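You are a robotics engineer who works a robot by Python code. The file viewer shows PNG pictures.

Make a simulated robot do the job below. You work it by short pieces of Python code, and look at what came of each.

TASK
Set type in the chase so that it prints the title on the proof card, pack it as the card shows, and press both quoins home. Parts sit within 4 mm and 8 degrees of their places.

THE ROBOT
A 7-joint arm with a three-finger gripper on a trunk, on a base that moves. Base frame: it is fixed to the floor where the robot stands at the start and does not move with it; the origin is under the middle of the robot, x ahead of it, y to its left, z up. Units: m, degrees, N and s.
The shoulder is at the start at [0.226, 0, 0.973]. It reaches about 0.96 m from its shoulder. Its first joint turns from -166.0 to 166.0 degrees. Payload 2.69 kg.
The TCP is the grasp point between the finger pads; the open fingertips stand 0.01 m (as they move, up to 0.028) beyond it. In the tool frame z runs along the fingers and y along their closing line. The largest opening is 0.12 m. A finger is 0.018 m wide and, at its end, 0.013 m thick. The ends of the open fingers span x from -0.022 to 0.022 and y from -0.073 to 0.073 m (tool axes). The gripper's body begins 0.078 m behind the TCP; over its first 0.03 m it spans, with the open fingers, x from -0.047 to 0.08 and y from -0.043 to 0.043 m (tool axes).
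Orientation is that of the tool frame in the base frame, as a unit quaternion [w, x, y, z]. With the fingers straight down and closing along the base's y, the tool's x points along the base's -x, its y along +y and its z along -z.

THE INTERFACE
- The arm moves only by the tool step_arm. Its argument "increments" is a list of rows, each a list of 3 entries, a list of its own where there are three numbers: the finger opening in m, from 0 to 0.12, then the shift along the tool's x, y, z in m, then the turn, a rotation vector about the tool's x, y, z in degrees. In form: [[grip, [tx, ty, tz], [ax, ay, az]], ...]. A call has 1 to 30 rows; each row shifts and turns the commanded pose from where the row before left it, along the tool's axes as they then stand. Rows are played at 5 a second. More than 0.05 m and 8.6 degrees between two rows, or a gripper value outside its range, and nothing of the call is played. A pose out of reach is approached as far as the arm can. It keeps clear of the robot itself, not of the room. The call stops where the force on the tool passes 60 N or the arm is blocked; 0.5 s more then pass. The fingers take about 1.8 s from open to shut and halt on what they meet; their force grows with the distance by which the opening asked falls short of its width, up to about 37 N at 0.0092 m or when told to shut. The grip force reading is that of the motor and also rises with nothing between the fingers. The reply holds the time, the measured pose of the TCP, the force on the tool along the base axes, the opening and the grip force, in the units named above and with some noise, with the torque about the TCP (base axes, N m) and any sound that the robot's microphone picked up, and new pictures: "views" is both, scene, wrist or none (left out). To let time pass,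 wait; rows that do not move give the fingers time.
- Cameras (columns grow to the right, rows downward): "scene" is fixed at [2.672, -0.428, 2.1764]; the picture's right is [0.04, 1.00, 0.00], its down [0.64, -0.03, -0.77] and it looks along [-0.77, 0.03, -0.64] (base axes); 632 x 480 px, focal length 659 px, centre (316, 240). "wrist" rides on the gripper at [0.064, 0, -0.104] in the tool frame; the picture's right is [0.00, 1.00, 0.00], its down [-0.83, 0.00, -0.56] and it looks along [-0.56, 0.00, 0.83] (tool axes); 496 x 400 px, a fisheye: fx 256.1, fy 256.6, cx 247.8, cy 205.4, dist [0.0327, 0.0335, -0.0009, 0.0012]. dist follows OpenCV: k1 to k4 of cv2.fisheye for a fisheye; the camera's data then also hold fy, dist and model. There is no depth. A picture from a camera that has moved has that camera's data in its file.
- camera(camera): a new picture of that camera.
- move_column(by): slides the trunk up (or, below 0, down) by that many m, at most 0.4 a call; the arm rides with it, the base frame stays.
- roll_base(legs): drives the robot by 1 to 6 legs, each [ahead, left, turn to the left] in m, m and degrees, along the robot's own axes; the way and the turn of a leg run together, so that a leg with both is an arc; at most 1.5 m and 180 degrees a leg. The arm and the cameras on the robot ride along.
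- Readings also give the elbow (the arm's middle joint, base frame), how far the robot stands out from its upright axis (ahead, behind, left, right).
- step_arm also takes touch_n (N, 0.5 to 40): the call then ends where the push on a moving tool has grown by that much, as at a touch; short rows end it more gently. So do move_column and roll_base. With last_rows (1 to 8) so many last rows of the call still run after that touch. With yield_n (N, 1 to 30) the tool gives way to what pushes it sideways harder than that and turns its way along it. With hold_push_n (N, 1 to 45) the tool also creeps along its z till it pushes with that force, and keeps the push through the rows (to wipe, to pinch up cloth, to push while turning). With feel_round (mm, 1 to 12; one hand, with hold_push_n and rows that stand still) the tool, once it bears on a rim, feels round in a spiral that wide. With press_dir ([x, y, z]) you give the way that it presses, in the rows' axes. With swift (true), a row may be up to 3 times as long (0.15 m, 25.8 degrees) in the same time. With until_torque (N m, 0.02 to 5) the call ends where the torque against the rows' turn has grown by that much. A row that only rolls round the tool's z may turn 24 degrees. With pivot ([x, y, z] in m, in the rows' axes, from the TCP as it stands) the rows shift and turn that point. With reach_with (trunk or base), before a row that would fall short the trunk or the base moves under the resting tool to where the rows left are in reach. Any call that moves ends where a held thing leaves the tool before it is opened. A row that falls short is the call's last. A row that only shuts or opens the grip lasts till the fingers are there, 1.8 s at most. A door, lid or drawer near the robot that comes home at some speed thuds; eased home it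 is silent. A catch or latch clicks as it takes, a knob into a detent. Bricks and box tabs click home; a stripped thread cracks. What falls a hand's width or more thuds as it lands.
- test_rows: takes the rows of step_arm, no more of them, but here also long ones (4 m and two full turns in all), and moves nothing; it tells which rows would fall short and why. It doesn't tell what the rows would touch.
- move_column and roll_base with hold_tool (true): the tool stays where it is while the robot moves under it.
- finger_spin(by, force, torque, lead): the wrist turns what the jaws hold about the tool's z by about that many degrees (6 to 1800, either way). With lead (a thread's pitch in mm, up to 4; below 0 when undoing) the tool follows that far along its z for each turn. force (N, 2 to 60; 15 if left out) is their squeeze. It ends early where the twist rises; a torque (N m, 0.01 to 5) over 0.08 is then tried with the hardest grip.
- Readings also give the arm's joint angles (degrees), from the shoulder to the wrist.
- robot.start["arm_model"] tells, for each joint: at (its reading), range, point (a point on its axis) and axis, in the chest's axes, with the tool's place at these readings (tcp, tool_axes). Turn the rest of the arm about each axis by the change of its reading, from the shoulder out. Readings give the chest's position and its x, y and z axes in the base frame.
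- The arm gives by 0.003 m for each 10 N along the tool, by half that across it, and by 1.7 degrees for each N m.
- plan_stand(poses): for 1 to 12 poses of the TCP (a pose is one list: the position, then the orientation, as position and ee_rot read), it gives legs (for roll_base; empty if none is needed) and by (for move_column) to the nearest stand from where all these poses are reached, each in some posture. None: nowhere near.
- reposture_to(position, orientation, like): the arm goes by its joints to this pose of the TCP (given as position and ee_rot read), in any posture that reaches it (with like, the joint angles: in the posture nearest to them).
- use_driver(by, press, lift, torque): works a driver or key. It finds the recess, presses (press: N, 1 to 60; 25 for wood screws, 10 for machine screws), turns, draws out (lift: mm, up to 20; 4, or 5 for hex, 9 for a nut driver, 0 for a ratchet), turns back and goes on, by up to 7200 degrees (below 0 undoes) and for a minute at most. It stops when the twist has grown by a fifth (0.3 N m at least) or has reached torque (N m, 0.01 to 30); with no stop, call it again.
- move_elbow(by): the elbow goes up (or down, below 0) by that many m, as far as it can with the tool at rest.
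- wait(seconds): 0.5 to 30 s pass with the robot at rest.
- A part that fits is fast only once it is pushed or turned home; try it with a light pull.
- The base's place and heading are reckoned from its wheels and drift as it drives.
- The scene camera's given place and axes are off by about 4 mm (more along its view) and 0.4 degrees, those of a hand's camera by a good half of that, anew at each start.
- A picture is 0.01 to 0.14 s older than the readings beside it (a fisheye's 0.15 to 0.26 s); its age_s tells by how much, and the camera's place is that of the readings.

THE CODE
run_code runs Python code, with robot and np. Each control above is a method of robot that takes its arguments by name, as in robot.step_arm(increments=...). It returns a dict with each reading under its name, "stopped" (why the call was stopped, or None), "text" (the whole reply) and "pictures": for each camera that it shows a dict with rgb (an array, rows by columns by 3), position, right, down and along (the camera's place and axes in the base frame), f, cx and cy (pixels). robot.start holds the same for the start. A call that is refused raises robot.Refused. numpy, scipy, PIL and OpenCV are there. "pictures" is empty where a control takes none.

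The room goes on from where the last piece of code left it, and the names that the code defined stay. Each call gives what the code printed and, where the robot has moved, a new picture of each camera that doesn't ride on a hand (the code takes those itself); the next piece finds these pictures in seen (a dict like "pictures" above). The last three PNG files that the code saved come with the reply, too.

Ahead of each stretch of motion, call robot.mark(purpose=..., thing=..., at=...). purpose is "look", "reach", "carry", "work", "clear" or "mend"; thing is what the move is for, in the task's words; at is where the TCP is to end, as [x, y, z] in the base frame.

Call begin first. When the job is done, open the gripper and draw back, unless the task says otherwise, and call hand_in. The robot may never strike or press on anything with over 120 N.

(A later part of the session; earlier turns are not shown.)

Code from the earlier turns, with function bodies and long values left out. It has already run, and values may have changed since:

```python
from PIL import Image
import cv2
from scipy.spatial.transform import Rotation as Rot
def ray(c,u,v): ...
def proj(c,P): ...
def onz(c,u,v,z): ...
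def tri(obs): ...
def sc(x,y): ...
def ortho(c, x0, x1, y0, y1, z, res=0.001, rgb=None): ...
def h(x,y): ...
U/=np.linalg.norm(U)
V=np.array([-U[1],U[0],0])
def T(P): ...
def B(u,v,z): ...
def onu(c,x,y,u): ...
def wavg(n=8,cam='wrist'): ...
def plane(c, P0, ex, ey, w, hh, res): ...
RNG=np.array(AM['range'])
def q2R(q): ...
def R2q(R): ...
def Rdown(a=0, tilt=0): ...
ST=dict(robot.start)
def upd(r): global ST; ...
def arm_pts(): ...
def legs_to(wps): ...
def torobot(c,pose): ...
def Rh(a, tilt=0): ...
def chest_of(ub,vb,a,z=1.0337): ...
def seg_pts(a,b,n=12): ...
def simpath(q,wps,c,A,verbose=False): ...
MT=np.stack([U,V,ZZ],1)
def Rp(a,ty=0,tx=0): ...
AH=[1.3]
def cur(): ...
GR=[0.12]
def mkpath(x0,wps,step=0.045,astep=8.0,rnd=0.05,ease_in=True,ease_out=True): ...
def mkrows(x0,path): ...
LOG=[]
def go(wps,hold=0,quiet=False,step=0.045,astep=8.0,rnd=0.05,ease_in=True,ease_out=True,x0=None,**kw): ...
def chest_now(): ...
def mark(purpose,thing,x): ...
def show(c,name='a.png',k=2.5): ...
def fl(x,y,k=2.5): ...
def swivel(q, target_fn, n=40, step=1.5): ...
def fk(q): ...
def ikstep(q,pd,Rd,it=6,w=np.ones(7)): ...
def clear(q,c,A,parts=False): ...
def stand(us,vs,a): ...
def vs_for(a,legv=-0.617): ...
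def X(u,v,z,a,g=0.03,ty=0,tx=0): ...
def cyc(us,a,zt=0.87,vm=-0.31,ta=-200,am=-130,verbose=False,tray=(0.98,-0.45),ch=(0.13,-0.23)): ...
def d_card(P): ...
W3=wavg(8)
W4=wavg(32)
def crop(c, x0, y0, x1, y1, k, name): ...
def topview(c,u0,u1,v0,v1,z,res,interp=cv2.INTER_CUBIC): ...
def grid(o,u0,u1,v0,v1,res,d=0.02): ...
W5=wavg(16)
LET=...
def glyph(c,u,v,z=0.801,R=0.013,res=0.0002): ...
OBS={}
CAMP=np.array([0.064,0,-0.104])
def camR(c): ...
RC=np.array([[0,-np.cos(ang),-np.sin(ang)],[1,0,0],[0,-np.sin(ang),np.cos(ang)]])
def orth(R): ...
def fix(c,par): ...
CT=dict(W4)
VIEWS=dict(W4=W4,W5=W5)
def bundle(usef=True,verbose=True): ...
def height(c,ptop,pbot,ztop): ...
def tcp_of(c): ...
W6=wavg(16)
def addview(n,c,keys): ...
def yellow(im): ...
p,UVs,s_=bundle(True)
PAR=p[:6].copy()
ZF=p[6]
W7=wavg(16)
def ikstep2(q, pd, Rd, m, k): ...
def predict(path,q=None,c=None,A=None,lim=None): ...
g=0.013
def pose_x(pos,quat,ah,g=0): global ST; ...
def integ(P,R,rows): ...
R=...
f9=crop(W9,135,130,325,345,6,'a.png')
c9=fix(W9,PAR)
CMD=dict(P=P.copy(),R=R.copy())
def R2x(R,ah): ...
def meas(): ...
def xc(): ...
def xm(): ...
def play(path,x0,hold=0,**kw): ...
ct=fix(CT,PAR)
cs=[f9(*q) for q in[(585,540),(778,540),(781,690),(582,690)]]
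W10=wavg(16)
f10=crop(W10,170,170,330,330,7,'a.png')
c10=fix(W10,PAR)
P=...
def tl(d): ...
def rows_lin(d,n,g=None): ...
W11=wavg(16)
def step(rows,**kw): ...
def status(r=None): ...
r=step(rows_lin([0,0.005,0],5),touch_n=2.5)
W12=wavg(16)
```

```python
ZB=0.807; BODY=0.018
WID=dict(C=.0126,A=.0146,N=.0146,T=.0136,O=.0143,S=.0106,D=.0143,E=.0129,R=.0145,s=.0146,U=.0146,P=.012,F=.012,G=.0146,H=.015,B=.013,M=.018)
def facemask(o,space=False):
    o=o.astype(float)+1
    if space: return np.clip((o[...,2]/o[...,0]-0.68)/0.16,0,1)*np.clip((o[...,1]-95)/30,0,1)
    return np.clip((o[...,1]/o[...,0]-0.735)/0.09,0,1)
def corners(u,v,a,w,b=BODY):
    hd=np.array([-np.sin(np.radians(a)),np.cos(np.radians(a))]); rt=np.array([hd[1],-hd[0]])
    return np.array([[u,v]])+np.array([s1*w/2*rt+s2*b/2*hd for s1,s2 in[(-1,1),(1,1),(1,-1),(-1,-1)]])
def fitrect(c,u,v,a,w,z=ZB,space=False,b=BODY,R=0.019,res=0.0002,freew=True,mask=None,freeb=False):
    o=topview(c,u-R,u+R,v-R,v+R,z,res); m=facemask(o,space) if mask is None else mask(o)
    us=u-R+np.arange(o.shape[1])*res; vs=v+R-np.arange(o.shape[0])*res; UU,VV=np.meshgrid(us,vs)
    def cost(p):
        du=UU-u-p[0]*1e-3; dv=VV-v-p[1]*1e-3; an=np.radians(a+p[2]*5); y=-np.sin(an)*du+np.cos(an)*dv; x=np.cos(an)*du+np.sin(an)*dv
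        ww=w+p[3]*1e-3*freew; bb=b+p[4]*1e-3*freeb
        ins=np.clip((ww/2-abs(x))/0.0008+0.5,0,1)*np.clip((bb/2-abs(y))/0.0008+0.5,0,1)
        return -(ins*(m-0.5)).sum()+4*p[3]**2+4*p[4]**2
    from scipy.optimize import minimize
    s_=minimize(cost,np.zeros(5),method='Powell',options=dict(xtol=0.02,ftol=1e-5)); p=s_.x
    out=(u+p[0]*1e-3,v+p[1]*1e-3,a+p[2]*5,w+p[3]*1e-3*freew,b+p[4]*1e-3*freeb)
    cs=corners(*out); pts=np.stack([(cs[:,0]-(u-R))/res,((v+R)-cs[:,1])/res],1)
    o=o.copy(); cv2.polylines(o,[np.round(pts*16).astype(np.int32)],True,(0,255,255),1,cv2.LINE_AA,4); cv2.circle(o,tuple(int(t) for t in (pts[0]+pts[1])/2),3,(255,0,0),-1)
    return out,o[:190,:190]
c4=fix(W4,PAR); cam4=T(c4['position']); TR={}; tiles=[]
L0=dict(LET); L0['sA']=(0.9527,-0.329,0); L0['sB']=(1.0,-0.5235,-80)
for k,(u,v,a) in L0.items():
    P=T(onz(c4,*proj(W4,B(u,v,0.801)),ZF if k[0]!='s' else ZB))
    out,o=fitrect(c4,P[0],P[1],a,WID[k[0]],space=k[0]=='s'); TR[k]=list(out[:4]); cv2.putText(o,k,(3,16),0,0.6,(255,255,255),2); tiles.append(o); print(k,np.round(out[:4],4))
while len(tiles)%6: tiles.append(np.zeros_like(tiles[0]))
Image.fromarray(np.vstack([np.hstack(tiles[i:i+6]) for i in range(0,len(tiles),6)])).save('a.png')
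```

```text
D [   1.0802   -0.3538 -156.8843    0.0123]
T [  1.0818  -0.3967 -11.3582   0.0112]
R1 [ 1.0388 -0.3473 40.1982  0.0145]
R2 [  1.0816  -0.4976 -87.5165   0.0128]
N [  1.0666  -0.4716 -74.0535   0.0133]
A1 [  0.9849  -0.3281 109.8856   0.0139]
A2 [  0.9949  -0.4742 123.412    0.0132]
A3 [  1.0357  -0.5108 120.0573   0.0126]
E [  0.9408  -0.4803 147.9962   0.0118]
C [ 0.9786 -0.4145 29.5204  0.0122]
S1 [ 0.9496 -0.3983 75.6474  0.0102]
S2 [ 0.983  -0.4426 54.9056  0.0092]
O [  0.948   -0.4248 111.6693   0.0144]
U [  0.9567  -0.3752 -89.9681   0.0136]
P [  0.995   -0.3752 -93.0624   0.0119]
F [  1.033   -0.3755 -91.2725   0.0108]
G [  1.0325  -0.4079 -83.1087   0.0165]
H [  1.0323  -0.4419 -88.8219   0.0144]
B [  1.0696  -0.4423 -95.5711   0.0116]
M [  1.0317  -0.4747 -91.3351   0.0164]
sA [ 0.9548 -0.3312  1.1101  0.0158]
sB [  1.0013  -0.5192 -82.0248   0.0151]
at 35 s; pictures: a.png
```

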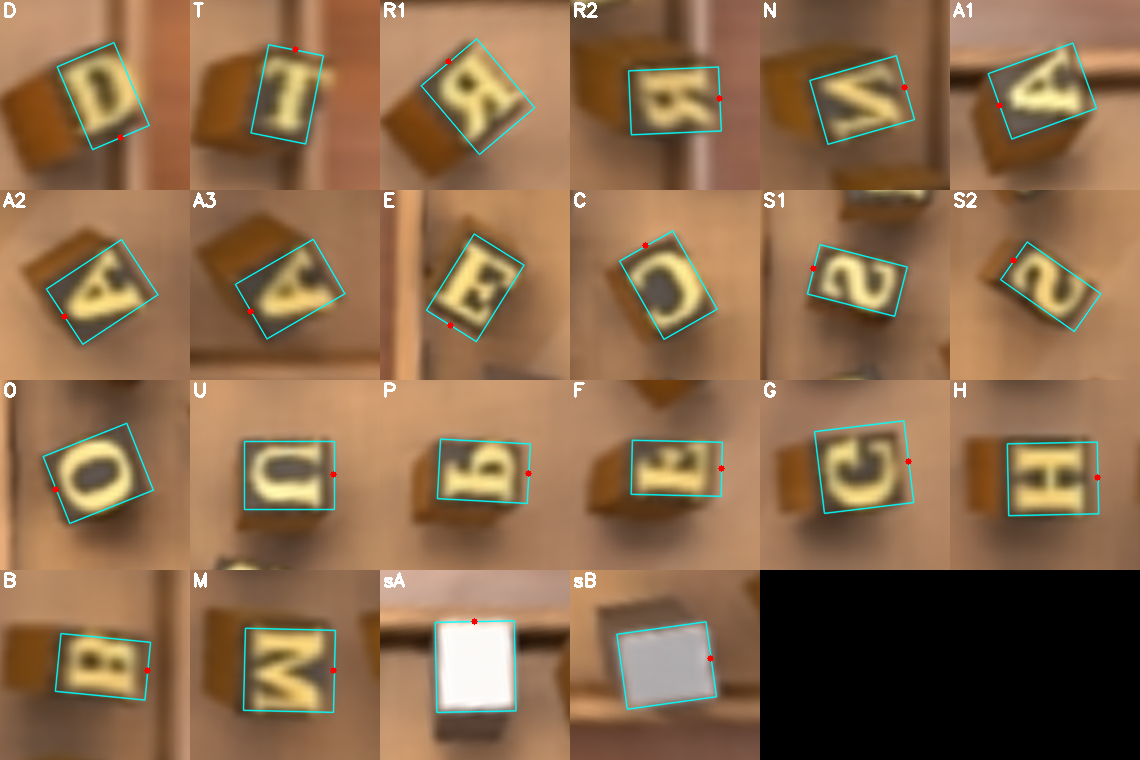

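```python
for k in TR: TR[k][3]=WID[k[0]]
def polydist(A,B_):
    def pts(Pg,n=20): return np.vstack([Pg[i]+(Pg[(i+1)%4]-Pg[i])*np.linspace(0,1,n)[:,None] for i in range(4)])
    a=(A*1e3).astype(np.float32); b=(B_*1e3).astype(np.float32)
    return -max(max(cv2.pointPolygonTest(a,(float(p[0]),float(p[1])),True) for p in pts(b)),max(cv2.pointPolygonTest(b,(float(p[0]),float(p[1])),True) for p in pts(a)))
def fingers(u,v,a,off,op=0.024,th=0.0145):
    hd=np.array([-np.sin(np.radians(a)),np.cos(np.radians(a))]); rt=np.array([hd[1],-hd[0]]); c=np.array([u,v])-off*rt
    return [corners(*(c+hd*(op/2+th/2)),a,0.018,th),corners(*(c-hd*(op/2+th/2)+0.013*rt),a,0.018,th),corners(*(c-hd*(op/2+th/2)-0.013*rt),a,0.018,th)]
def room(k,gone,flip=False,off=None,op=0.024):
    u,v,a,w=TR[k]; off=0.010-w/2 if off is None else off
    F=fingers(u,v,a+180*flip,off,op)
    return min((round(polydist(f,corners(*TR[j])),1),j,i) for i,f in enumerate(F) for j in TR if j!=k and j not in gone)
gone=[]
for alts in [['C'],['A2','A1','A3'],['N'],['T'],['O'],['S1','S2'],['sA','sB'],['D'],['A1','A3'],['sB'],['S2'],['E'],['R1','R2'],['R2'],['A3']]:
    for k in alts: print(k,'a_hand %.0f'%((TR[k][2]+90)%360-360),room(k,gone),'flipped',room(k,gone,True))
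    gone.append(alts[0]); print()
im=np.full((1000,900,3),255,np.uint8)
def px(Pg): return np.stack([(Pg[:,0]-0.90)/0.00025,(-0.30-Pg[:,1])/0.00025],1).round().astype(np.int32)
for k,t in TR.items():
    cv2.fillPoly(im,[px(corners(*t))],(220,180,60) if k in gone else (150,150,150)); cv2.putText(im,k,tuple(int(x) for x in px(np.array([t[:2]]))[0]-[12,-6]),0,0.6,(0,0,0),2)
for k,col in[('C',(255,0,0)),('N',(0,0,255)),('S1',(0,160,0)),('A2',(200,0,200))]:
    for f in fingers(*TR[k][:3],0.01-TR[k][3]/2): cv2.polylines(im,[px(f)],True,col,1)
Image.fromarray(im).save('a.png')
tiles=[]
for k,cs in[('N',[W5,W6,W7]),('S2',[W5,W6,W7]),('S1',[W4,W3]),('O',[W4,W5])]:
    for c in cs:
        if c is W3: continue
        u,v,a,w=TR[k]; cf=fix(c,PAR); hd=np.array([-np.sin(np.radians(a)),np.cos(np.radians(a))]); rt=np.array([hd[1],-hd[0]])
        ex=-(rt[0]*U+rt[1]*V); ey_=-(hd[0]*U+hd[1]*V)
        tiles.append(plane(cf,B(u,v,ZF)-0.012*ex-0.012*ey_,ex,ey_,0.024,0.024,0.0001)[:240,:240])
tiles.append(tiles[0]*0)
Image.fromarray(np.vstack([np.hstack(tiles[:5]),np.hstack(tiles[5:10])])).save('b.png')
```

```text
C a_hand -240 (-7.2, 'S2', 2) flipped (-5.8, 'S1', 1)

A2 a_hand -147 (-5.9, 'M', 2) flipped (2.5, 'M', 0)
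A1 a_hand -160 (-4.3, 'sA', 0) flipped (-6.8, 'sA', 2)
A3 a_hand -150 (-0.7, 'sB', 0) flipped (-3.6, 'sB', 2)

N a_hand -344 (-3.3, 'M', 2) flipped (-1.9, 'R2', 2)

T a_hand -281 (3.7, 'D', 0) flipped (3.7, 'D', 1)

O a_hand -158 (-4.1, 'S2', 2) flipped (2.6, 'S1', 0)

S1 a_hand -194 (2.0, 'U', 1) flipped (3.1, 'U', 2)
S2 a_hand -215 (8.7, 'H', 1) flipped (10.8, 'H', 0)

sA a_hand -269 (6.7, 'A1', 1) flipped (3.4, 'A1', 2)
sB a_hand -352 (-2.3, 'A3', 0) flipped (-2.3, 'A3', 1)

D a_hand -67 (6.7, 'R1', 1) flipped (14.0, 'R1', 0)

A1 a_hand -160 (9.7, 'R1', 2) flipped (12.7, 'U', 1)
A3 a_hand -150 (-0.7, 'sB', 0) flipped (-3.6, 'sB', 2)

sB a_hand -352 (-2.3, 'A3', 0) flipped (-2.3, 'A3', 1)

S2 a_hand -215 (8.7, 'H', 1) flipped (10.8, 'H', 0)

E a_hand -122 (46.2, 'M', 2) flipped (63.6, 'M', 0)

R1 a_hand -230 (-6.0, 'F', 2) flipped (5.7, 'F', 0)
R2 a_hand -358 (8.6, 'A3', 1) flipped (8.7, 'A3', 0)

R2 a_hand -358 (8.6, 'A3', 1) flipped (8.7, 'A3', 0)

A3 a_hand -150 (1.6, 'M', 1) flipped (9.2, 'M', 0)
at 35 s; pictures: a.png, b.png
```

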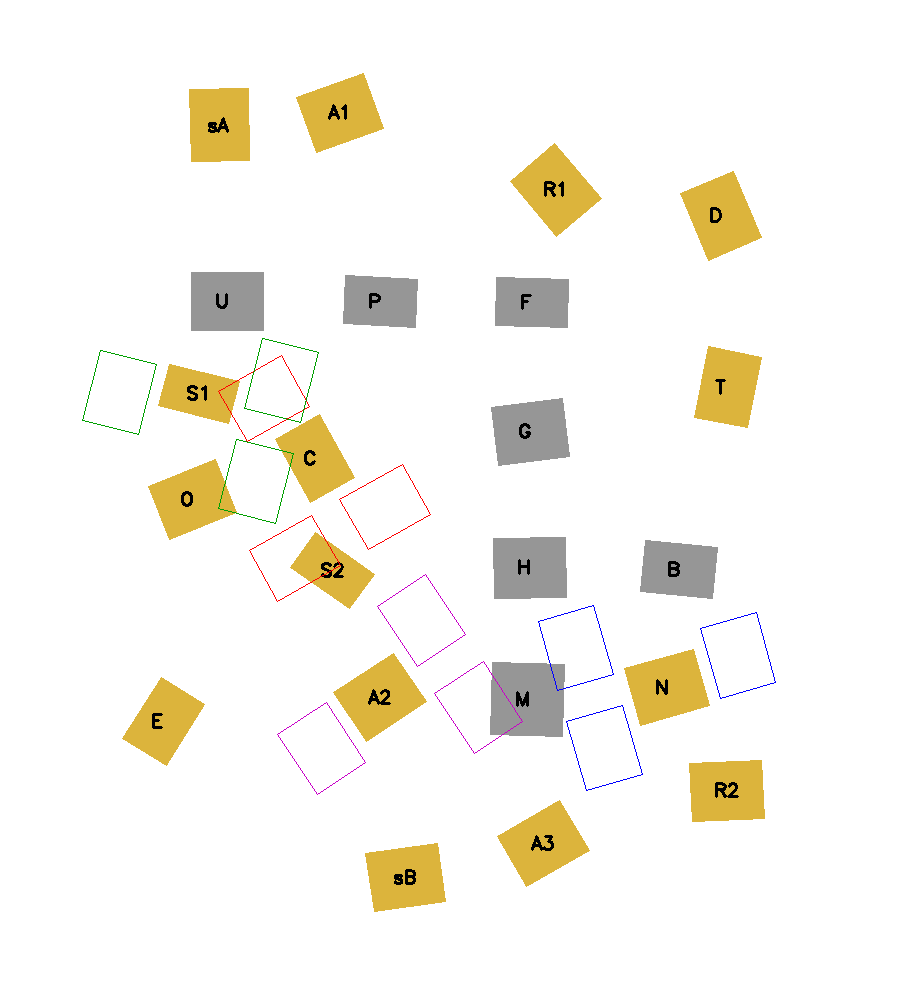

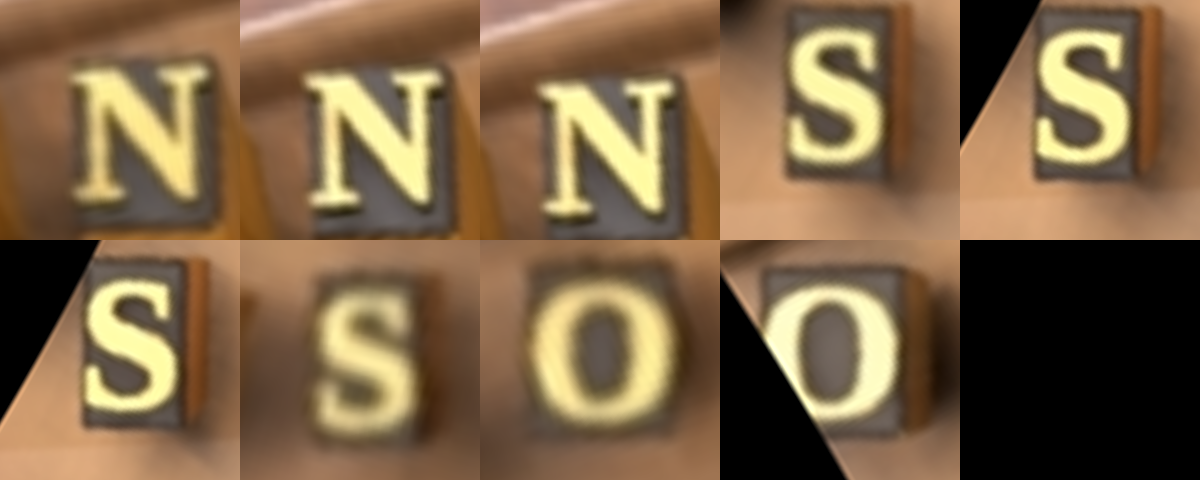

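```python
def sat(A,B_):
    best=-9
    for Pg,Q in((A,B_),(B_,A)):
        for i in range(2):
            e=Pg[i+1]-Pg[i]; n=np.array([e[1],-e[0]])/np.hypot(*e); a=Pg@n; b=Q@n
            best=max(best,b.min()-a.max(),a.min()-b.max())
    return best*1e3
def room2(k,gone,typ,off,dy=0,da=0,extra=0.006,th=0.014):
    u,v,a,w=TR[k]; ah=a+90*typ+da; size=BODY if typ%2==0 else w
    hd=np.array([-np.sin(np.radians(ah)),np.cos(np.radians(ah))])
    F=fingers(u+dy*hd[0],v+dy*hd[1],ah,off,size+extra,th)
    return min((sat(f,corners(*TR[j])),j,i) for i,f in enumerate(F) for j in TR if j!=k and j not in gone and np.hypot(TR[j][0]-u,TR[j][1]-v)<0.06 or j=='G' and k!='G')
def options(k,gone):
    out=[]
    for typ in range(4):
        best=max((room2(k,gone,typ,off,0,da)[0]-0.03*abs(da),off,da) for off in np.arange(-0.006,0.0061,0.002) for da in(-10,0,10))
        rr=room2(k,gone,typ,best[1],0,best[2]); out.append('t%d %+.1f(%s off %+d da %+d)'%(typ,rr[0],rr[1],round(best[1]*1e3),best[2]))
    print(k,gone,' | '.join(out))
for k in['C','A1','A2','A3','N','T','O','S1','S2','sA','sB','D','E','R1','R2']: options(k,[])
print()
for k,gn in[('C',['S2']),('C',['S1']),('C',['O']),('O',['C']),('O',['C','S2']),('N',['A3']),('N',['R2']),('A2',['C','S2']),('A2',['sB','C']),('A3',['sB']),('sB',['A3']),('A1',['sA'])]: options(k,gn)
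```

```text
C [] t0 -4.7(S2 off +6 da -10) | t1 -0.2(O off +6 da +0) | t2 -4.5(S1 off +6 da -10) | t3 -4.5(S1 off -2 da -10)
A1 [] t0 -1.4(sA off +6 da +10) | t1 +5.6(sA off +6 da -10) | t2 -2.8(sA off +4 da -10) | t3 +11.7(P off -4 da +10)
A2 [] t0 -2.8(S2 off -6 da +0) | t1 +1.3(S2 off +2 da -10) | t2 +7.1(E off +4 da +10) | t3 +1.9(M off +6 da +0)
A3 [] t0 +1.5(M off +6 da +10) | t1 -0.7(M off +4 da -10) | t2 +0.4(sB off +6 da -10) | t3 +5.4(M off +4 da +10)
N [] t0 -1.0(M off -2 da -10) | t1 -2.2(R2 off +2 da +10) | t2 -1.2(R2 off +6 da +10) | t3 -3.6(B off -4 da -10)
T [] t0 +10.4(D off -6 da -10) | t1 +16.8(D off -2 da -10) | t2 +6.4(D off -6 da +10) | t3 +12.7(B off -4 da +10)
O [] t0 -3.8(S1 off -2 da -10) | t1 -5.6(S1 off +6 da -10) | t2 -0.2(C off -6 da -10) | t3 +1.4(S2 off +6 da +10)
S1 [] t0 -3.3(O off +4 da +0) | t1 -4.6(U off -4 da -10) | t2 +1.7(U off +6 da +10) | t3 -6.6(U off -6 da +0)
S2 [] t0 -3.8(A2 off -2 da -10) | t1 -3.3(C off +6 da -10) | t2 -2.9(A2 off -6 da +10) | t3 +1.7(C off +2 da -10)
sA [] t0 +9.1(A1 off +6 da +0) | t1 -2.1(A1 off -2 da +0) | t2 +8.8(A1 off -2 da +10) | t3 -2.4(A1 off -6 da -10)
sB [] t0 +1.4(A3 off -6 da -10) | t1 +11.0(A2 off +6 da +10) | t2 +0.3(A3 off -4 da +0) | t3 +9.4(A3 off -6 da +10)
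D [] t0 +9.5(T off +6 da +0) | t1 +4.1(R1 off +6 da -10) | t2 +5.1(T off +6 da -10) | t3 +12.7(R1 off +6 da +0)
E [] t0 +16.8(O off -6 da +10) | t1 +23.7(A2 off -6 da +10) | t2 +20.8(O off -2 da +0) | t3 +18.1(A2 off +6 da -10)
R1 [] t0 -1.4(D off -6 da +10) | t1 +4.2(F off -6 da +0) | t2 +6.9(F off +4 da +0) | t3 -4.1(F off +6 da -10)
R2 [] t0 +4.7(N off -6 da +10) | t1 +4.0(N off -6 da -10) | t2 +10.9(A3 off +6 da +10) | t3 -3.4(N off +6 da +10)

C ['S2'] t0 +5.1(P off -4 da -10) | t1 +0.2(O off +6 da +10) | t2 -4.5(S1 off +6 da -10) | t3 -0.5(S1 off -6 da -10)
C ['S1'] t0 -4.7(S2 off +6 da -10) | t1 -0.2(O off +6 da +0) | t2 +0.9(P off +4 da +10) | t3 -0.2(O off +6 da -10)
C ['O'] t0 -4.7(S2 off +6 da -10) | t1 +6.6(P off +2 da -10) | t2 -4.5(S1 off +6 da -10) | t3 -4.5(S1 off -2 da -10)
O ['C'] t0 -3.8(S1 off -2 da -10) | t1 -5.6(S1 off +6 da -10) | t2 +7.4(S1 off -2 da +0) | t3 +1.4(S2 off +6 da +10)
O ['C', 'S2'] t0 +0.9(S1 off +6 da -10) | t1 -5.6(S1 off +6 da -10) | t2 +11.7(S1 off -6 da -10) | t3 +2.3(S1 off +6 da +10)
N ['A3'] t0 -1.0(M off -2 da -10) | t1 -2.2(R2 off +2 da +10) | t2 -1.2(R2 off +6 da +10) | t3 -3.6(B off -4 da -10)
N ['R2'] t0 -1.0(M off -2 da -10) | t1 +1.5(B off +6 da +10) | t2 +0.2(M off +6 da +0) | t3 -3.6(B off +6 da -10)
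A2 ['C', 'S2'] t0 -1.9(M off -6 da +10) | t1 +12.3(sB off +0 da -10) | t2 +7.1(E off +4 da +10) | t3 +5.6(M off +6 da -10)
A2 ['sB', 'C'] t0 -2.8(S2 off -6 da +0) | t1 +1.3(S2 off +2 da -10) | t2 +7.1(E off +4 da +10) | t3 +1.9(M off +6 da +0)
A3 ['sB'] t0 +7.0(N off +6 da -10) | t1 -0.7(M off +4 da -10) | t2 +10.9(R2 off -2 da -10) | t3 +6.8(M off +6 da +10)
sB ['A3'] t0 +19.3(A2 off -6 da +10) | t1 +12.1(M off -6 da -10) | t2 +20.4(M off +6 da -10) | t3 +11.0(A2 off -4 da +10)
A1 ['sA'] t0 +20.1(R1 off -6 da +10) | t1 +17.0(P off +6 da +0) | t2 +19.6(U off +6 da -10) | t3 +12.8(U off -4 da -10)
at 35 s; pictures: none, as the robot has not moved
```

```python
from scipy.optimize import minimize
def hdrt(a): hd=np.array([-np.sin(np.radians(a)),np.cos(np.radians(a))]); return hd,np.array([hd[1],-hd[0]])
def gaps(k,gone,typ,off,dy,da,extra):
    u,v,a,w=TR[k]; ah=a+90*typ+da; size=BODY if typ%2==0 else w; hd,rt=hdrt(ah)
    F=fingers(u+dy*hd[0],v+dy*hd[1],ah,off,size+extra,0.013)
    return sorted((round(sat(f,corners(*TR[j])),2),j,i) for i,f in enumerate(F) for j in TR if j not in gone and np.hypot(TR[j][0]-u,TR[j][1]-v)<0.062)
def bestdesc(k,gone,typ,off,damax=15,cap=4.0):
    def cost(p):
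        gg=np.array([t[0] for t in gaps(k,gone,typ,off,p[0]*1e-3,np.clip(p[1]*5,-damax,damax),p[2]*1e-3)])
        return np.log(np.exp(-3*np.minimum(gg,cap+1)).sum())/3+0.004*(p[1]*5)**2*0.5+0.01*p[2]+0.01*abs(p[0])
    s_=min((minimize(cost,[0,d,6],method='Nelder-Mead',options=dict(initial_simplex=np.array([0,d,6])+np.vstack([np.zeros(3),np.eye(3)]),xatol=0.05,fatol=0.005)) for d in(-1,1)),key=lambda s:s.fun)
    p=s_.x; da=float(np.clip(p[1]*5,-damax,damax)); gg=gaps(k,gone,typ,off,p[0]*1e-3,da,p[2]*1e-3)
    return gg[0][0],p[0]*1e-3,da,p[2]*1e-3,gg[:3]
def tab(k,gone,typ,offs):
    for off in offs:
        b=bestdesc(k,gone,typ,off*1e-3); print(' ',k,'t',typ,'off',off,'gap %.1f dy %.1f da %.0f extra %.1f'%(b[0],b[1]*1e3,b[2],b[3]*1e3),[(float(x[0]),x[1],x[2]) for x in b[4]])
tab('C',[],1,[0,3,6,8]); tab('A3',['C'],0,[3,6]); tab('A1',['C'],0,[3,6]); tab('A2',['C'],0,[3]); tab('N',['C','A3'],0,[-3,0,3,6]); tab('N',['C','A3'],2,[0,6]); tab('O',['C'],2,[3]); tab('S1',['C','O'],0,[4.5])
tab('R1',['D'],0,[-6,-3]); tab('A2',['C','S2','sB','E'],0,[-6,3]); tab('sB',['A3'],2,[3]); tab('S2',['C','O'],0,[4.5])
def ikstep2(q,pd,Rd,m,k):
    p,R,pts,ax=fk(q); J=np.vstack([np.cross(ax,p-pts).T,ax.T]); nv=np.linalg.svd(J)[2][-1]
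    mm=np.full(7,float(m)); mm[6]=M7[0]
    g=np.maximum(0,RNG[:,0]+mm-q)-np.maximum(0,q-(RNG[:,1]-mm))
    return ikstep(q+nv*(nv@g)*k,pd,Rd)
M7=[12]
for m7 in(0,3,6,9,12):
    M7[0]=m7
    for m,k in[(12,2),(13,1.5)]:
        print(m7,m,k,[float(round(predict(pa,q_,T(st['chest position']),MT.T@np.array(st['chest axes']).T,(m,k))[-1,2]-st['joint angles'][2],1)) for q_,pa,st in LOG])
```

```text
C t 1 off 0 gap 1.5 dy -1.5 da -0 extra 6.0 [(1.46, 'O', 0), (1.52, 'C', 0), (2.75, 'P', 1)]
  C t 1 off 3 gap 1.7 dy -0.9 da -0 extra 5.2 [(1.67, 'O', 0), (1.73, 'C', 0), (3.51, 'C', 2)]
  C t 1 off 6 gap 1.8 dy -0.9 da -5 extra 6.1 [(1.78, 'O', 0), (1.82, 'C', 0), (2.13, 'S2', 0)]
  C t 1 off 8 gap 1.6 dy -0.7 da -10 extra 5.8 [(1.65, 'O', 0), (1.74, 'S2', 0), (1.88, 'C', 0)]
  A3 t 0 off 3 gap 1.8 dy -0.6 da -0 extra 5.1 [(1.8, 'sB', 0), (1.86, 'A3', 0), (2.02, 'M', 1)]
  A3 t 0 off 6 gap 2.5 dy -0.6 da 1 extra 6.3 [(2.45, 'sB', 0), (2.46, 'A3', 0), (3.72, 'A3', 1)]
  A1 t 0 off 3 gap 0.1 dy -1.9 da 0 extra 4.0 [(0.05, 'A1', 0), (0.06, 'sA', 0), (3.93, 'A1', 1)]
  A1 t 0 off 6 gap 0.5 dy -1.9 da 4 extra 5.9 [(0.49, 'sA', 0), (0.53, 'A1', 0), (4.41, 'A1', 1)]
  A2 t 0 off 3 gap 0.6 dy 1.8 da -15 extra 4.9 [(0.56, 'A2', 1), (0.61, 'M', 2), (1.95, 'A2', 2)]
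  N t 0 off -3 gap 0.9 dy 1.0 da -8 extra 5.7 [(0.88, 'M', 2), (0.92, 'N', 2), (2.69, 'N', 1)]
  N t 0 off 0 gap 0.9 dy 1.1 da -8 extra 5.9 [(0.87, 'M', 2), (0.95, 'N', 2), (2.35, 'N', 1)]
  N t 0 off 3 gap 0.9 dy 1.3 da -7 extra 5.2 [(0.9, 'N', 2), (1.14, 'H', 2), (1.21, 'M', 2)]
  N t 0 off 6 gap 0.9 dy 1.9 da -15 extra 7.4 [(0.94, 'N', 1), (0.97, 'H', 2), (2.01, 'M', 1)]
  N t 2 off 0 gap 1.1 dy -5.3 da -0 extra 13.0 [(1.13, 'M', 0), (1.14, 'N', 0), (2.2, 'B', 1)]
  N t 2 off 6 gap 2.0 dy -4.9 da 0 extra 13.9 [(2.04, 'M', 0), (2.05, 'N', 0), (3.23, 'R2', 2)]
  O t 2 off 3 gap 5.0 dy 1.0 da -2 extra 18.0 [(5.0, 'S1', 0), (7.73, 'O', 2), (8.0, 'O', 1)]
  S1 t 0 off 4.5 gap 5.0 dy -1.1 da -1 extra 12.4 [(5.0, 'S1', 0), (5.0, 'U', 1), (7.23, 'S1', 2)]
  R1 t 0 off -6 gap 0.5 dy 0.0 da 15 extra 6.1 [(0.47, 'F', 2), (1.89, 'R1', 0), (2.12, 'R1', 2)]
  R1 t 0 off -3 gap -2.5 dy 0.4 da 15 extra -0.2 [(-2.53, 'F', 2), (-1.24, 'R1', 0), (-0.58, 'R1', 2)]
  A2 t 0 off -6 gap 0.3 dy 0.6 da 0 extra 1.9 [(0.32, 'M', 2), (0.34, 'A2', 2), (1.59, 'A2', 0)]
  A2 t 0 off 3 gap 0.6 dy 1.8 da -15 extra 4.9 [(0.56, 'A2', 1), (0.61, 'M', 2), (1.95, 'A2', 2)]
  sB t 2 off 3 gap 5.0 dy -0.0 da 0 extra 10.0 [(5.01, 'sB', 0), (5.01, 'sB', 1), (5.04, 'sB', 2)]
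  S2 t 0 off 4.5 gap 0.6 dy 1.6 da -15 extra 5.2 [(0.55, 'S2', 1), (0.59, 'A2', 2), (2.72, 'A2', 1)]
0 12 2 [-0.2, -0.2, 0.1, 0.2, -0.1, 0.8, -0.2]
0 13 1.5 [-0.2, -0.7, 0.1, 0.2, 0.0, 0.9, -0.2]
3 12 2 [-0.2, -0.2, 0.1, 0.2, -0.1, -0.3, -0.2]
3 13 1.5 [-0.2, -0.7, 0.1, 0.2, 0.0, -0.1, -0.2]
6 12 2 [-0.2, -0.2, 0.1, 0.2, -0.1, -2.5, -1.3]
6 13 1.5 [-0.2, -0.7, 0.1, 0.2, 0.0, -1.7, -1.0]
9 12 2 [-0.2, -0.2, 0.1, 0.2, -0.1, -4.4, -2.7]
9 13 1.5 [-0.2, -0.7, 0.1, 0.2, 0.0, -3.1, -2.1]
12 12 2 [-0.2, -0.2, 0.1, 0.2, -0.1, -6.0, -4.2]
12 13 1.5 [-0.2, -0.7, 0.1, 0.2, 0.0, -4.5, -3.2]
at 35 s; pictures: none, as the robot has not moved
```

```python
M7[0]=3
ZG=0.8285   # TCP height for a grip in the tray
def grasp_pose(k,typ,off,dy,da,turn=0):
    u,v,a,w=TR[k]; ah=a+90*typ+da; hd,rt=hdrt(ah); p=np.array([u,v])+dy*hd-off*rt
    return p[0],p[1],(ah+90+12)%360-372+turn
def check(pa,name=''):
    o=predict(pa); print(name,'rows',len(pa),'end q',o[-1,:7].round(),'arm %.3f hand %.3f leg %.3f err %.4f'%(o[:,-4].min(),o[:,-3].min(),o[:,-2].min(),o[:,-1].max()),'j7',o[:,6].min().round(),o[:,6].max().round())
    return o[:,-4].min()>0.025 and o[:,-3].min()>0.03 and o[:,-1].max()<0.002
def back_wps(x0,u,v,a,g,zh=0.852):
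    a0=x0[3]; zt=0.95 if abs(a0+270)<25 else 0.99
    am=a0+np.clip(a-a0,-20,20)
    return [X(x0[0],x0[1],0.875,a0,x0[6]),X(max(0.29,x0[0]+0.08),-0.288,zt,a0+(am-a0)*0.3,g),X(0.52,-0.30,zt,am,g),X(u-0.05,v+0.012,0.90,a-np.clip(a-am,-10,10),g),X(u,v,zh,a,g)]
u_,v_,a_=grasp_pose('C',1,0.002,-0.001,0); print(u_,v_,a_)
x0=xc(); x0[6]=0.026
pa=mkpath(x0,back_wps(x0,u_,v_,a_,0.019),rnd=[0.025,0.07,0.12,0.04])
if check(pa):
    mark('clear','space',X(x0[0],x0[1],0.875,0)); r=step([[0.026,[0,0,0],[0,0,0]]]); status(r)
    W13=wavg(8); f13=crop(W13,170,170,330,330,5,'b.png')
    mark('reach','letter C',X(u_,v_,ZG,0)); r=play(pa,x0,hold=2); status(r)
    W14=wavg(16); show(W14)
```

```text
0.980492046157194 -0.4157005255700004 -150.47962493430435
 rows 23 end q [ 75.  88. -80.  99. -91. 100. -41.] arm 0.064 hand 0.054 leg 0.026 err 0.0000 j7 -41.0 167.0
t 35.8 stop: - | TCP [ 0.2004 -0.2081  0.8247] a,ty,tx [-270.    -0.1    0.4] m-cmd [-0.6 -0.3 -1.9] open 0.0254 gf 0.1 F [-0.2  0.2  0.8] meanF [-0.1 -0.3  0.6] q [-26.9, 105.5, -102.0, 89.0, -74.3, 78.8, 168.1]
t 41.0 stop: - | TCP [ 0.9828 -0.4159  0.8518] a,ty,tx [-150.5   -0.3   -0. ] m-cmd [ 2.3 -0.2 -0.2] open 0.0196 gf 0.0 F [-0.3  0.7  0.5] meanF [ 0.4 -0.1 -0. ] q [75.6, 91.6, -83.7, 98.3, -87.3, 95.8, -41.3]
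at 41 s; pictures: scene, b.png, a.png
```

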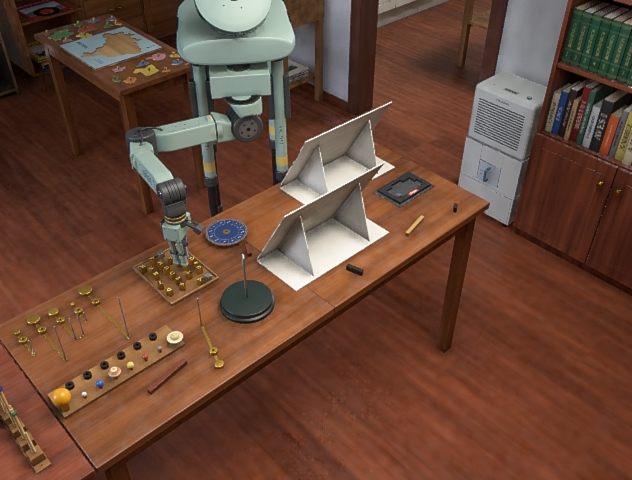

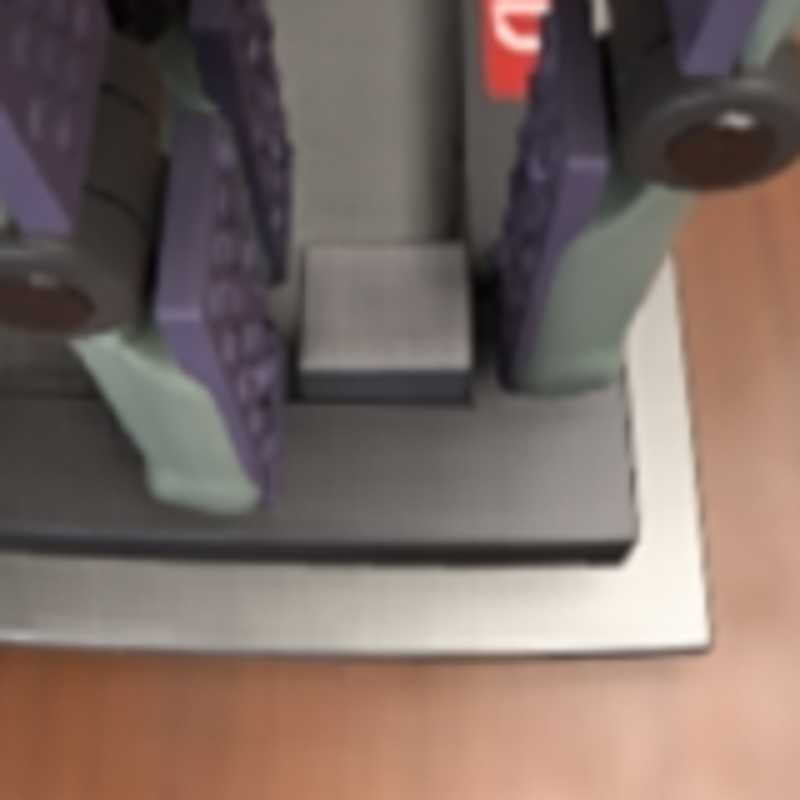

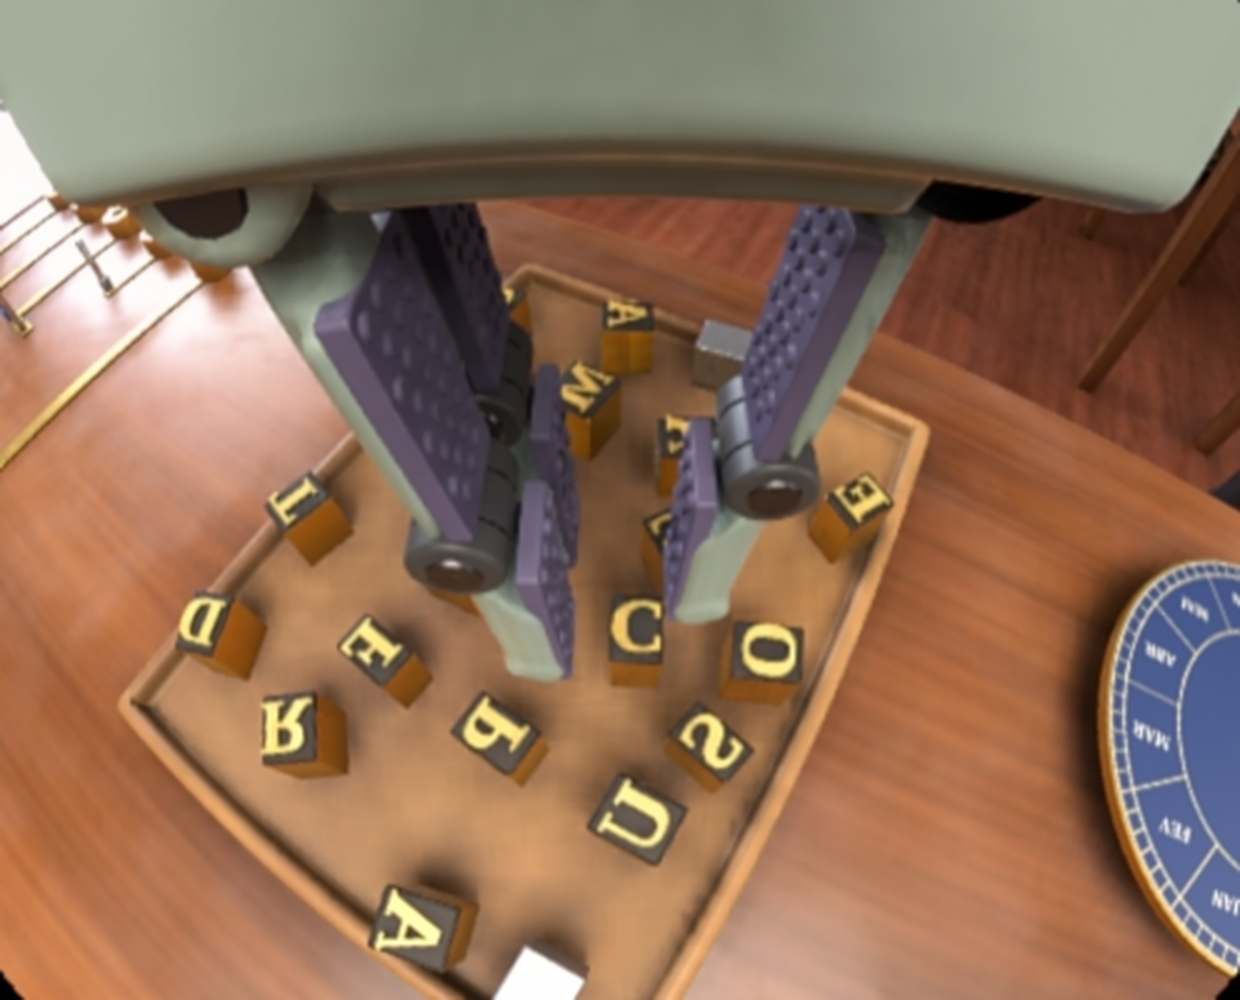

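```python
for k in TR:
    if k not in UVs: UVs[k]=np.array(TR[k][:2])
K14=['T','D','R1','F','P','U','S1','O','C','E','A1']
for k in K14:
    if k!='E': UVs[k]=np.array(glyph(fix(W4,PAR),*TR[k][:2],z=ZF,R=0.011)[:2]); LET[k]=(*UVs[k],TR[k][2])
addview('W4',W4,K14); addview('W14',W14,K14)
p,UVs,s_=bundle(True); PAR=p[:6].copy(); ZF=p[6]; ZB=ZF-0.002
def camfix(n):
    i=list(VIEWS).index(n); c=fix(VIEWS[n],PAR); c['position']=c['position']+p[13+3*i:16+3*i]; return c
c14=camfix('W14'); print([(k[1],(proj(c14,B(*UVs[k[1]],ZF))-o).round(1).tolist()) for k,o in OBS.items() if k[0]=='W14'])
tiles=[]; NEW={}
for k in K14:
    out,o=fitrect(c14,*TR[k],z=ZB); NEW[k]=out; cv2.putText(o,k,(3,16),0,0.6,(255,255,255),2); tiles.append(o); print(k,np.round(out[:4],4),((np.array(out[:2])-TR[k][:2])*1e3).round(1),round(out[2]-TR[k][2],1))
while len(tiles)%6: tiles.append(np.zeros_like(tiles[0]))
Image.fromarray(np.vstack([np.hstack(tiles[i:i+6]) for i in range(0,len(tiles),6)])).save('a.png')
def overlay(c,u,v,ah,op,name='b.png',R=0.045,z=None,rects=()):
    z=ZB if z is None else z; res=2*R/900; o=topview(c,u-R,u+R,v-R,v+R,z,res).copy()
    def px(Pg): return np.round(np.stack([(Pg[:,0]-(u-R))/res,((v+R)-Pg[:,1])/res],1)*16).astype(np.int32)
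    for f in fingers(u,v,ah-90,0,op,0.013): cv2.polylines(o,[px(f)],True,(0,255,0),1,cv2.LINE_AA,4)
    for t in rects: cv2.polylines(o,[px(corners(*t))],True,(0,255,255),1,cv2.LINE_AA,4)
    Image.fromarray(o).save(name)
overlay(c14,u_,v_,a_,0.019,rects=[TR[k] for k in TR])
```

```text
t mm [-3.9576  0.0635  2.3445] rot [-0.1382  0.1345 -0.2062] z [ 0.8088  0.0277  0.01    0.0019  0.0005 -0.0003 -0.0001] cost 19.167055137808084 145
 sd [0.682  0.4653 1.0806] [0.1502 0.1673 0.139 ] [0.0014 0.0009 0.0009 0.0002 0.0005 0.0001 0.0002]
 dv [[0.1, 0.9, -0.2], [-0.5, -0.4, 0.1], [0.2, -0.1, 0.1], [0.3, -0.4, -0.0]]
[('T', [-0.2, -0.1]), ('D', [-0.1, -0.1]), ('R1', [0.1, -0.1]), ('F', [-0.1, -0.1]), ('P', [-0.0, -0.1]), ('U', [0.0, -0.1]), ('S1', [0.1, 0.1]), ('O', [0.1, 0.2]), ('C', [0.3, 0.1]), ('E', [0.1, 0.5]), ('A1', [-0.0, -0.1])]
T [  1.082   -0.3978 -18.0864   0.0136] [ 0.2 -1.1] -6.7
D [   1.0796   -0.3532 -158.2047    0.0134] [-0.6  0.6] -1.3
R1 [ 1.0374 -0.3475 41.1156  0.0139] [-1.4 -0.2] 0.9
F [  1.0314  -0.3758 -93.4092   0.0111] [-1.6 -0.4] -2.1
P [  0.9935  -0.3756 -93.545    0.0118] [-1.5 -0.4] -0.5
U [  0.9552  -0.3753 -89.3324   0.0139] [-1.5 -0.1] 0.6
S1 [ 0.9491 -0.3985 74.8696  0.0096] [-0.6 -0.3] -0.8
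O [  0.9466  -0.4248 111.8352   0.0135] [-1.4 -0.1] 0.2
C [ 0.9779 -0.415  28.4846  0.012 ] [-0.7 -0.6] -1.0
E [  0.9401  -0.4789 149.994    0.0107] [-0.8  1.4] 2.0
A1 [  0.9843  -0.3284 107.5706   0.0142] [-0.6 -0.3] -2.3
at 41 s; pictures: a.png, b.png
```

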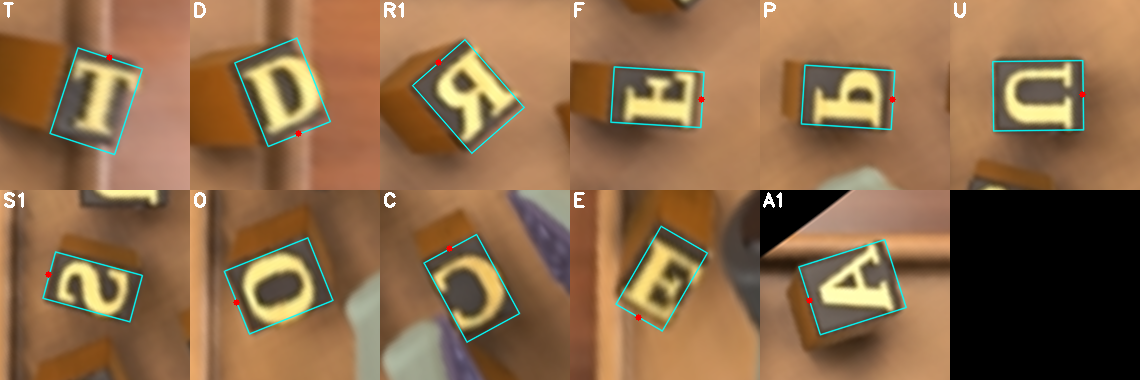

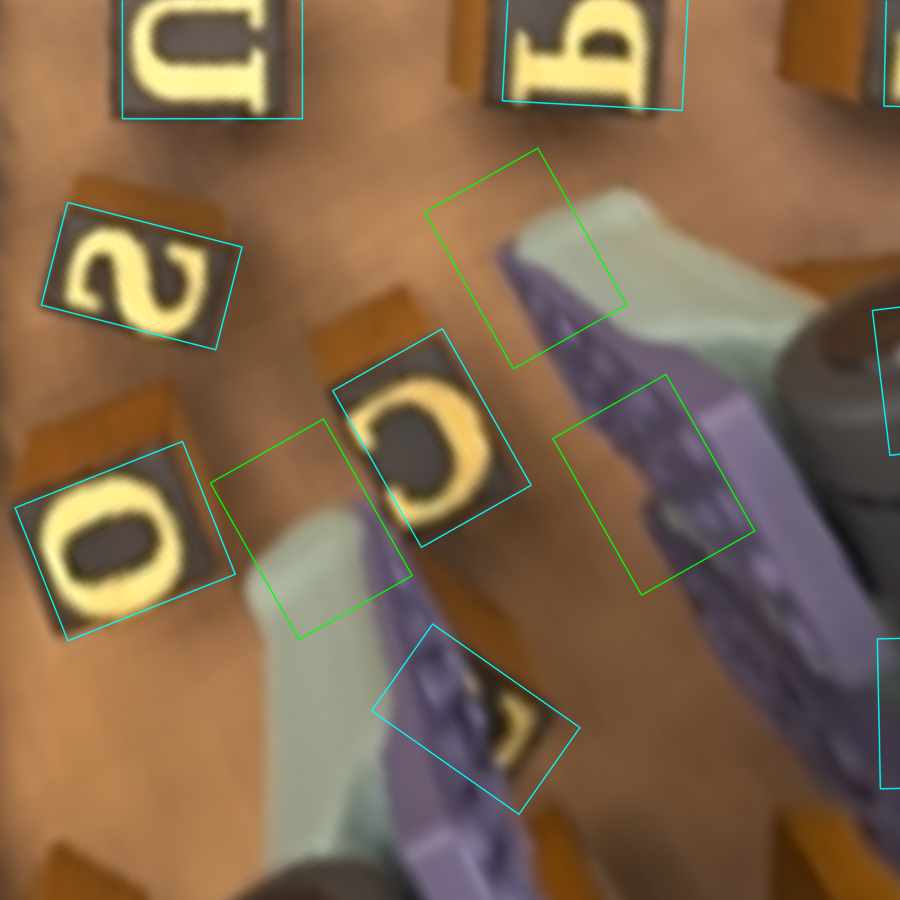

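```python
for k in K14:
    if k!='T': TR[k][:3]=NEW[k][:3]
c6=camfix('W6'); c5=camfix('W5'); c4=camfix('W4')
for k in['A2','A3','N','M','H','B','S2','R2']:
    a_=np.array([fitrect(c,*TR[k],z=ZB)[0][:3] for c in(c4,c5,c6)]); print(k,((a_[:,:2]-TR[k][:2])*1e3).round(1).tolist(),a_[:,2].round()); TR[k][:3]=a_.mean(0)
for k in['T','G','sA','sB']: TR[k][:3]=fitrect(c4,*TR[k],z=ZB,space=k[0]=='s')[0][:3]
TR['T'][2]=-13
for k in TR: TR[k][3]=WID[k[0]]-0.0002
b=bestdesc('C',[],1,0.002); print(b)
u_,v_,a_=grasp_pose('C',1,0.002,b[1],b[2]); op=0.0125+b[3]; print(u_,v_,a_,op)
r=go([X(u_-0.001,v_,0.8415,a_,0.0196)],x0=xc(),step=0.004,hold=1)
W15=wavg(16); addview('W15',W15,['T','D','R1','F','P','U','S1','O','E']); p,UVs,s_=bundle(True); PAR=p[:6].copy(); ZF=p[6]; ZB=ZF-0.002
def tcp_vis(c):
    # TCP pose implied by a calibrated camera
    Rt=orth(camR(c))@RC.T@Rot.from_rotvec(PAR[3:6]).as_matrix().T
    return T(np.array(c['position'])-Rt@(CAMP+PAR[:3])),MT.T@Rt
c15=camfix('W15'); Pv,Rv=tcp_vis(c15); tip=Pv+Rv[:,2]*0.028; print('tip centre',tip,R2x(Rv,a_),'wanted',u_,v_)
overlay(c15,tip[0],tip[1],R2x(Rv,a_)[0],0.0196,name='a.png',rects=[TR[k] for k in TR])
```

```text
A2 [[-0.6, 0.5], [-1.0, 0.5], [-1.2, 0.3]] [124. 122. 122.]
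A3 [[-0.6, 0.5], [-1.0, 0.5], [-0.9, 0.4]] [120. 120. 119.]
N [[-0.7, 0.5], [-0.9, 0.7], [-1.0, 0.5]] [-74. -75. -76.]
M [[-0.6, 0.5], [-1.2, 0.6], [-1.3, 0.7]] [-91. -92. -91.]
H [[-0.6, 0.4], [-1.3, 1.2], [-1.8, 6.2]] [-89. -89. -88.]
B [[-0.7, 0.4], [-1.3, 0.7], [-1.1, 0.8]] [-96. -96. -97.]
S2 [[-0.6, 0.4], [-1.1, 1.3], [-1.3, 1.4]] [55. 55. 56.]
R2 [[-0.6, 0.5], [-0.5, 0.7], [7.1, -5.6]] [-87. -87. -86.]
(np.float64(1.92), np.float64(-0.000692538816797367), -0.020977533392649954, np.float64(0.005247255845028272), [(np.float64(1.92), 'O', 0), (np.float64(1.93), 'C', 0), (np.float64(3.31), 'C', 2)])
0.9794599552752914 -0.41644162808005714 -151.53641201315008 0.017747255845028273
t 42.1 stop: - | TCP [ 0.9784 -0.4168  0.8404] a,ty,tx [-151.3   -0.2   -0. ] m-cmd [-0.1 -0.4 -1.1] open 0.0196 gf 0.1 F [-0.4  0.   0.5] meanF None q [76.1, 90.8, -84.7, 99.7, -88.2, 94.9, -39.6]
t mm [-4.049   0.2717  2.3462] rot [-0.0605  0.1662 -0.1977] z [ 0.8084  0.0277  0.01    0.0019  0.0005 -0.0003 -0.0001] cost 30.336785630601614 166
 sd [0.6569 0.4447 1.0763] [0.1429 0.1597 0.1357] [0.0013 0.0009 0.0009 0.0002 0.0005 0.0001 0.0002]
 dv [[-0.1, 0.8, -0.6], [-0.7, -0.5, 0.0], [-0.0, -0.2, -0.0], [-0.1, -0.5, -0.5], [0.9, 0.3, 1.0]]
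tip centre [ 0.9781 -0.4168  0.8133] [-151.2004   -0.3028    0.0487] wanted 0.9794599552752914 -0.41644162808005714
at 42 s; pictures: scene, a.png
```

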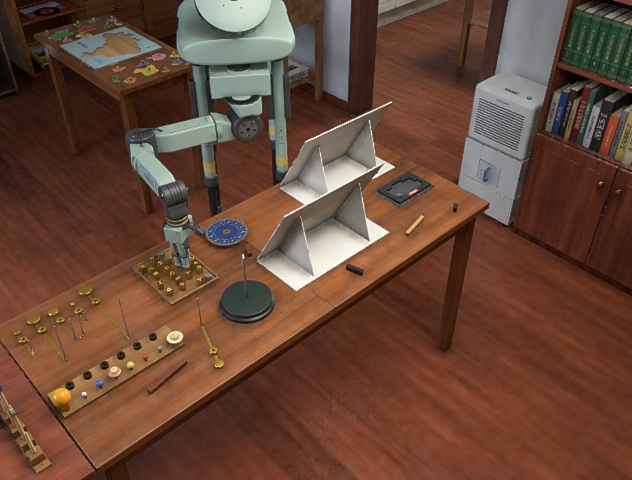

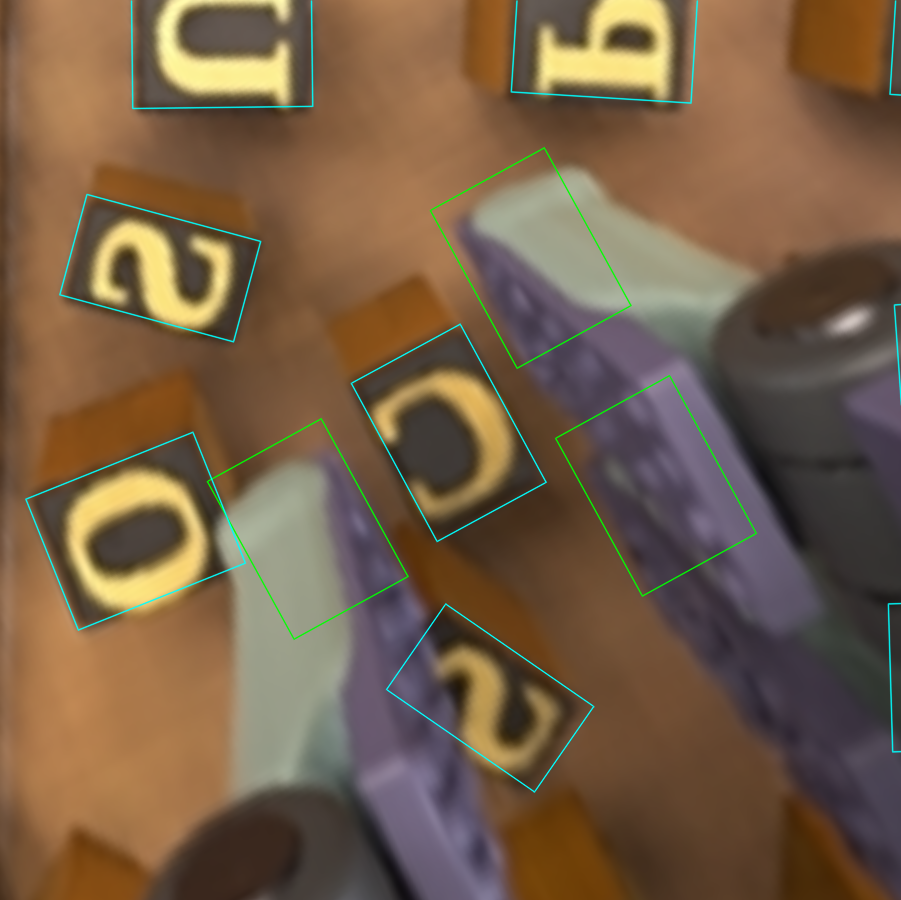

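```python
d=np.array([0.879,0.477,0])*0.0022
r=step(rows_lin(d+[0,0,-0.001],2)+rows_lin([0,0,-0.005],3)+rows_lin([0,0,-0.008],3),touch_n=2.5); status(r)
if r['stopped'] is None:
    r=step([[0.008,[0,0,0],[0,0,0]]]); status(r)
W16=wavg(16); f16=crop(W16,170,170,330,330,7,'a.png')
```

```text
t 44.1 stop: - | TCP [ 0.981 -0.415  0.827] a,ty,tx [-151.3   -0.3   -0.1] m-cmd [ 0.6  0.4 -0.5] open 0.0196 gf 0.1 F [-0.9 -0.1  0.4] meanF None q [76.0, 89.9, -85.9, 99.4, -89.3, 93.9, -39.9]
t 44.9 stop: - | TCP [ 0.981  -0.4149  0.827 ] a,ty,tx [-151.3   -0.3   -0.1] m-cmd [ 0.6  0.5 -0.5] open 0.0132 gf 19.6 F [-0.6 -0.3 -0.1] meanF [ 0.3  0.2 -0.1] q [76.0, 89.9, -85.9, 99.4, -89.3, 93.9, -39.9]
at 45 s; pictures: scene, a.png
```

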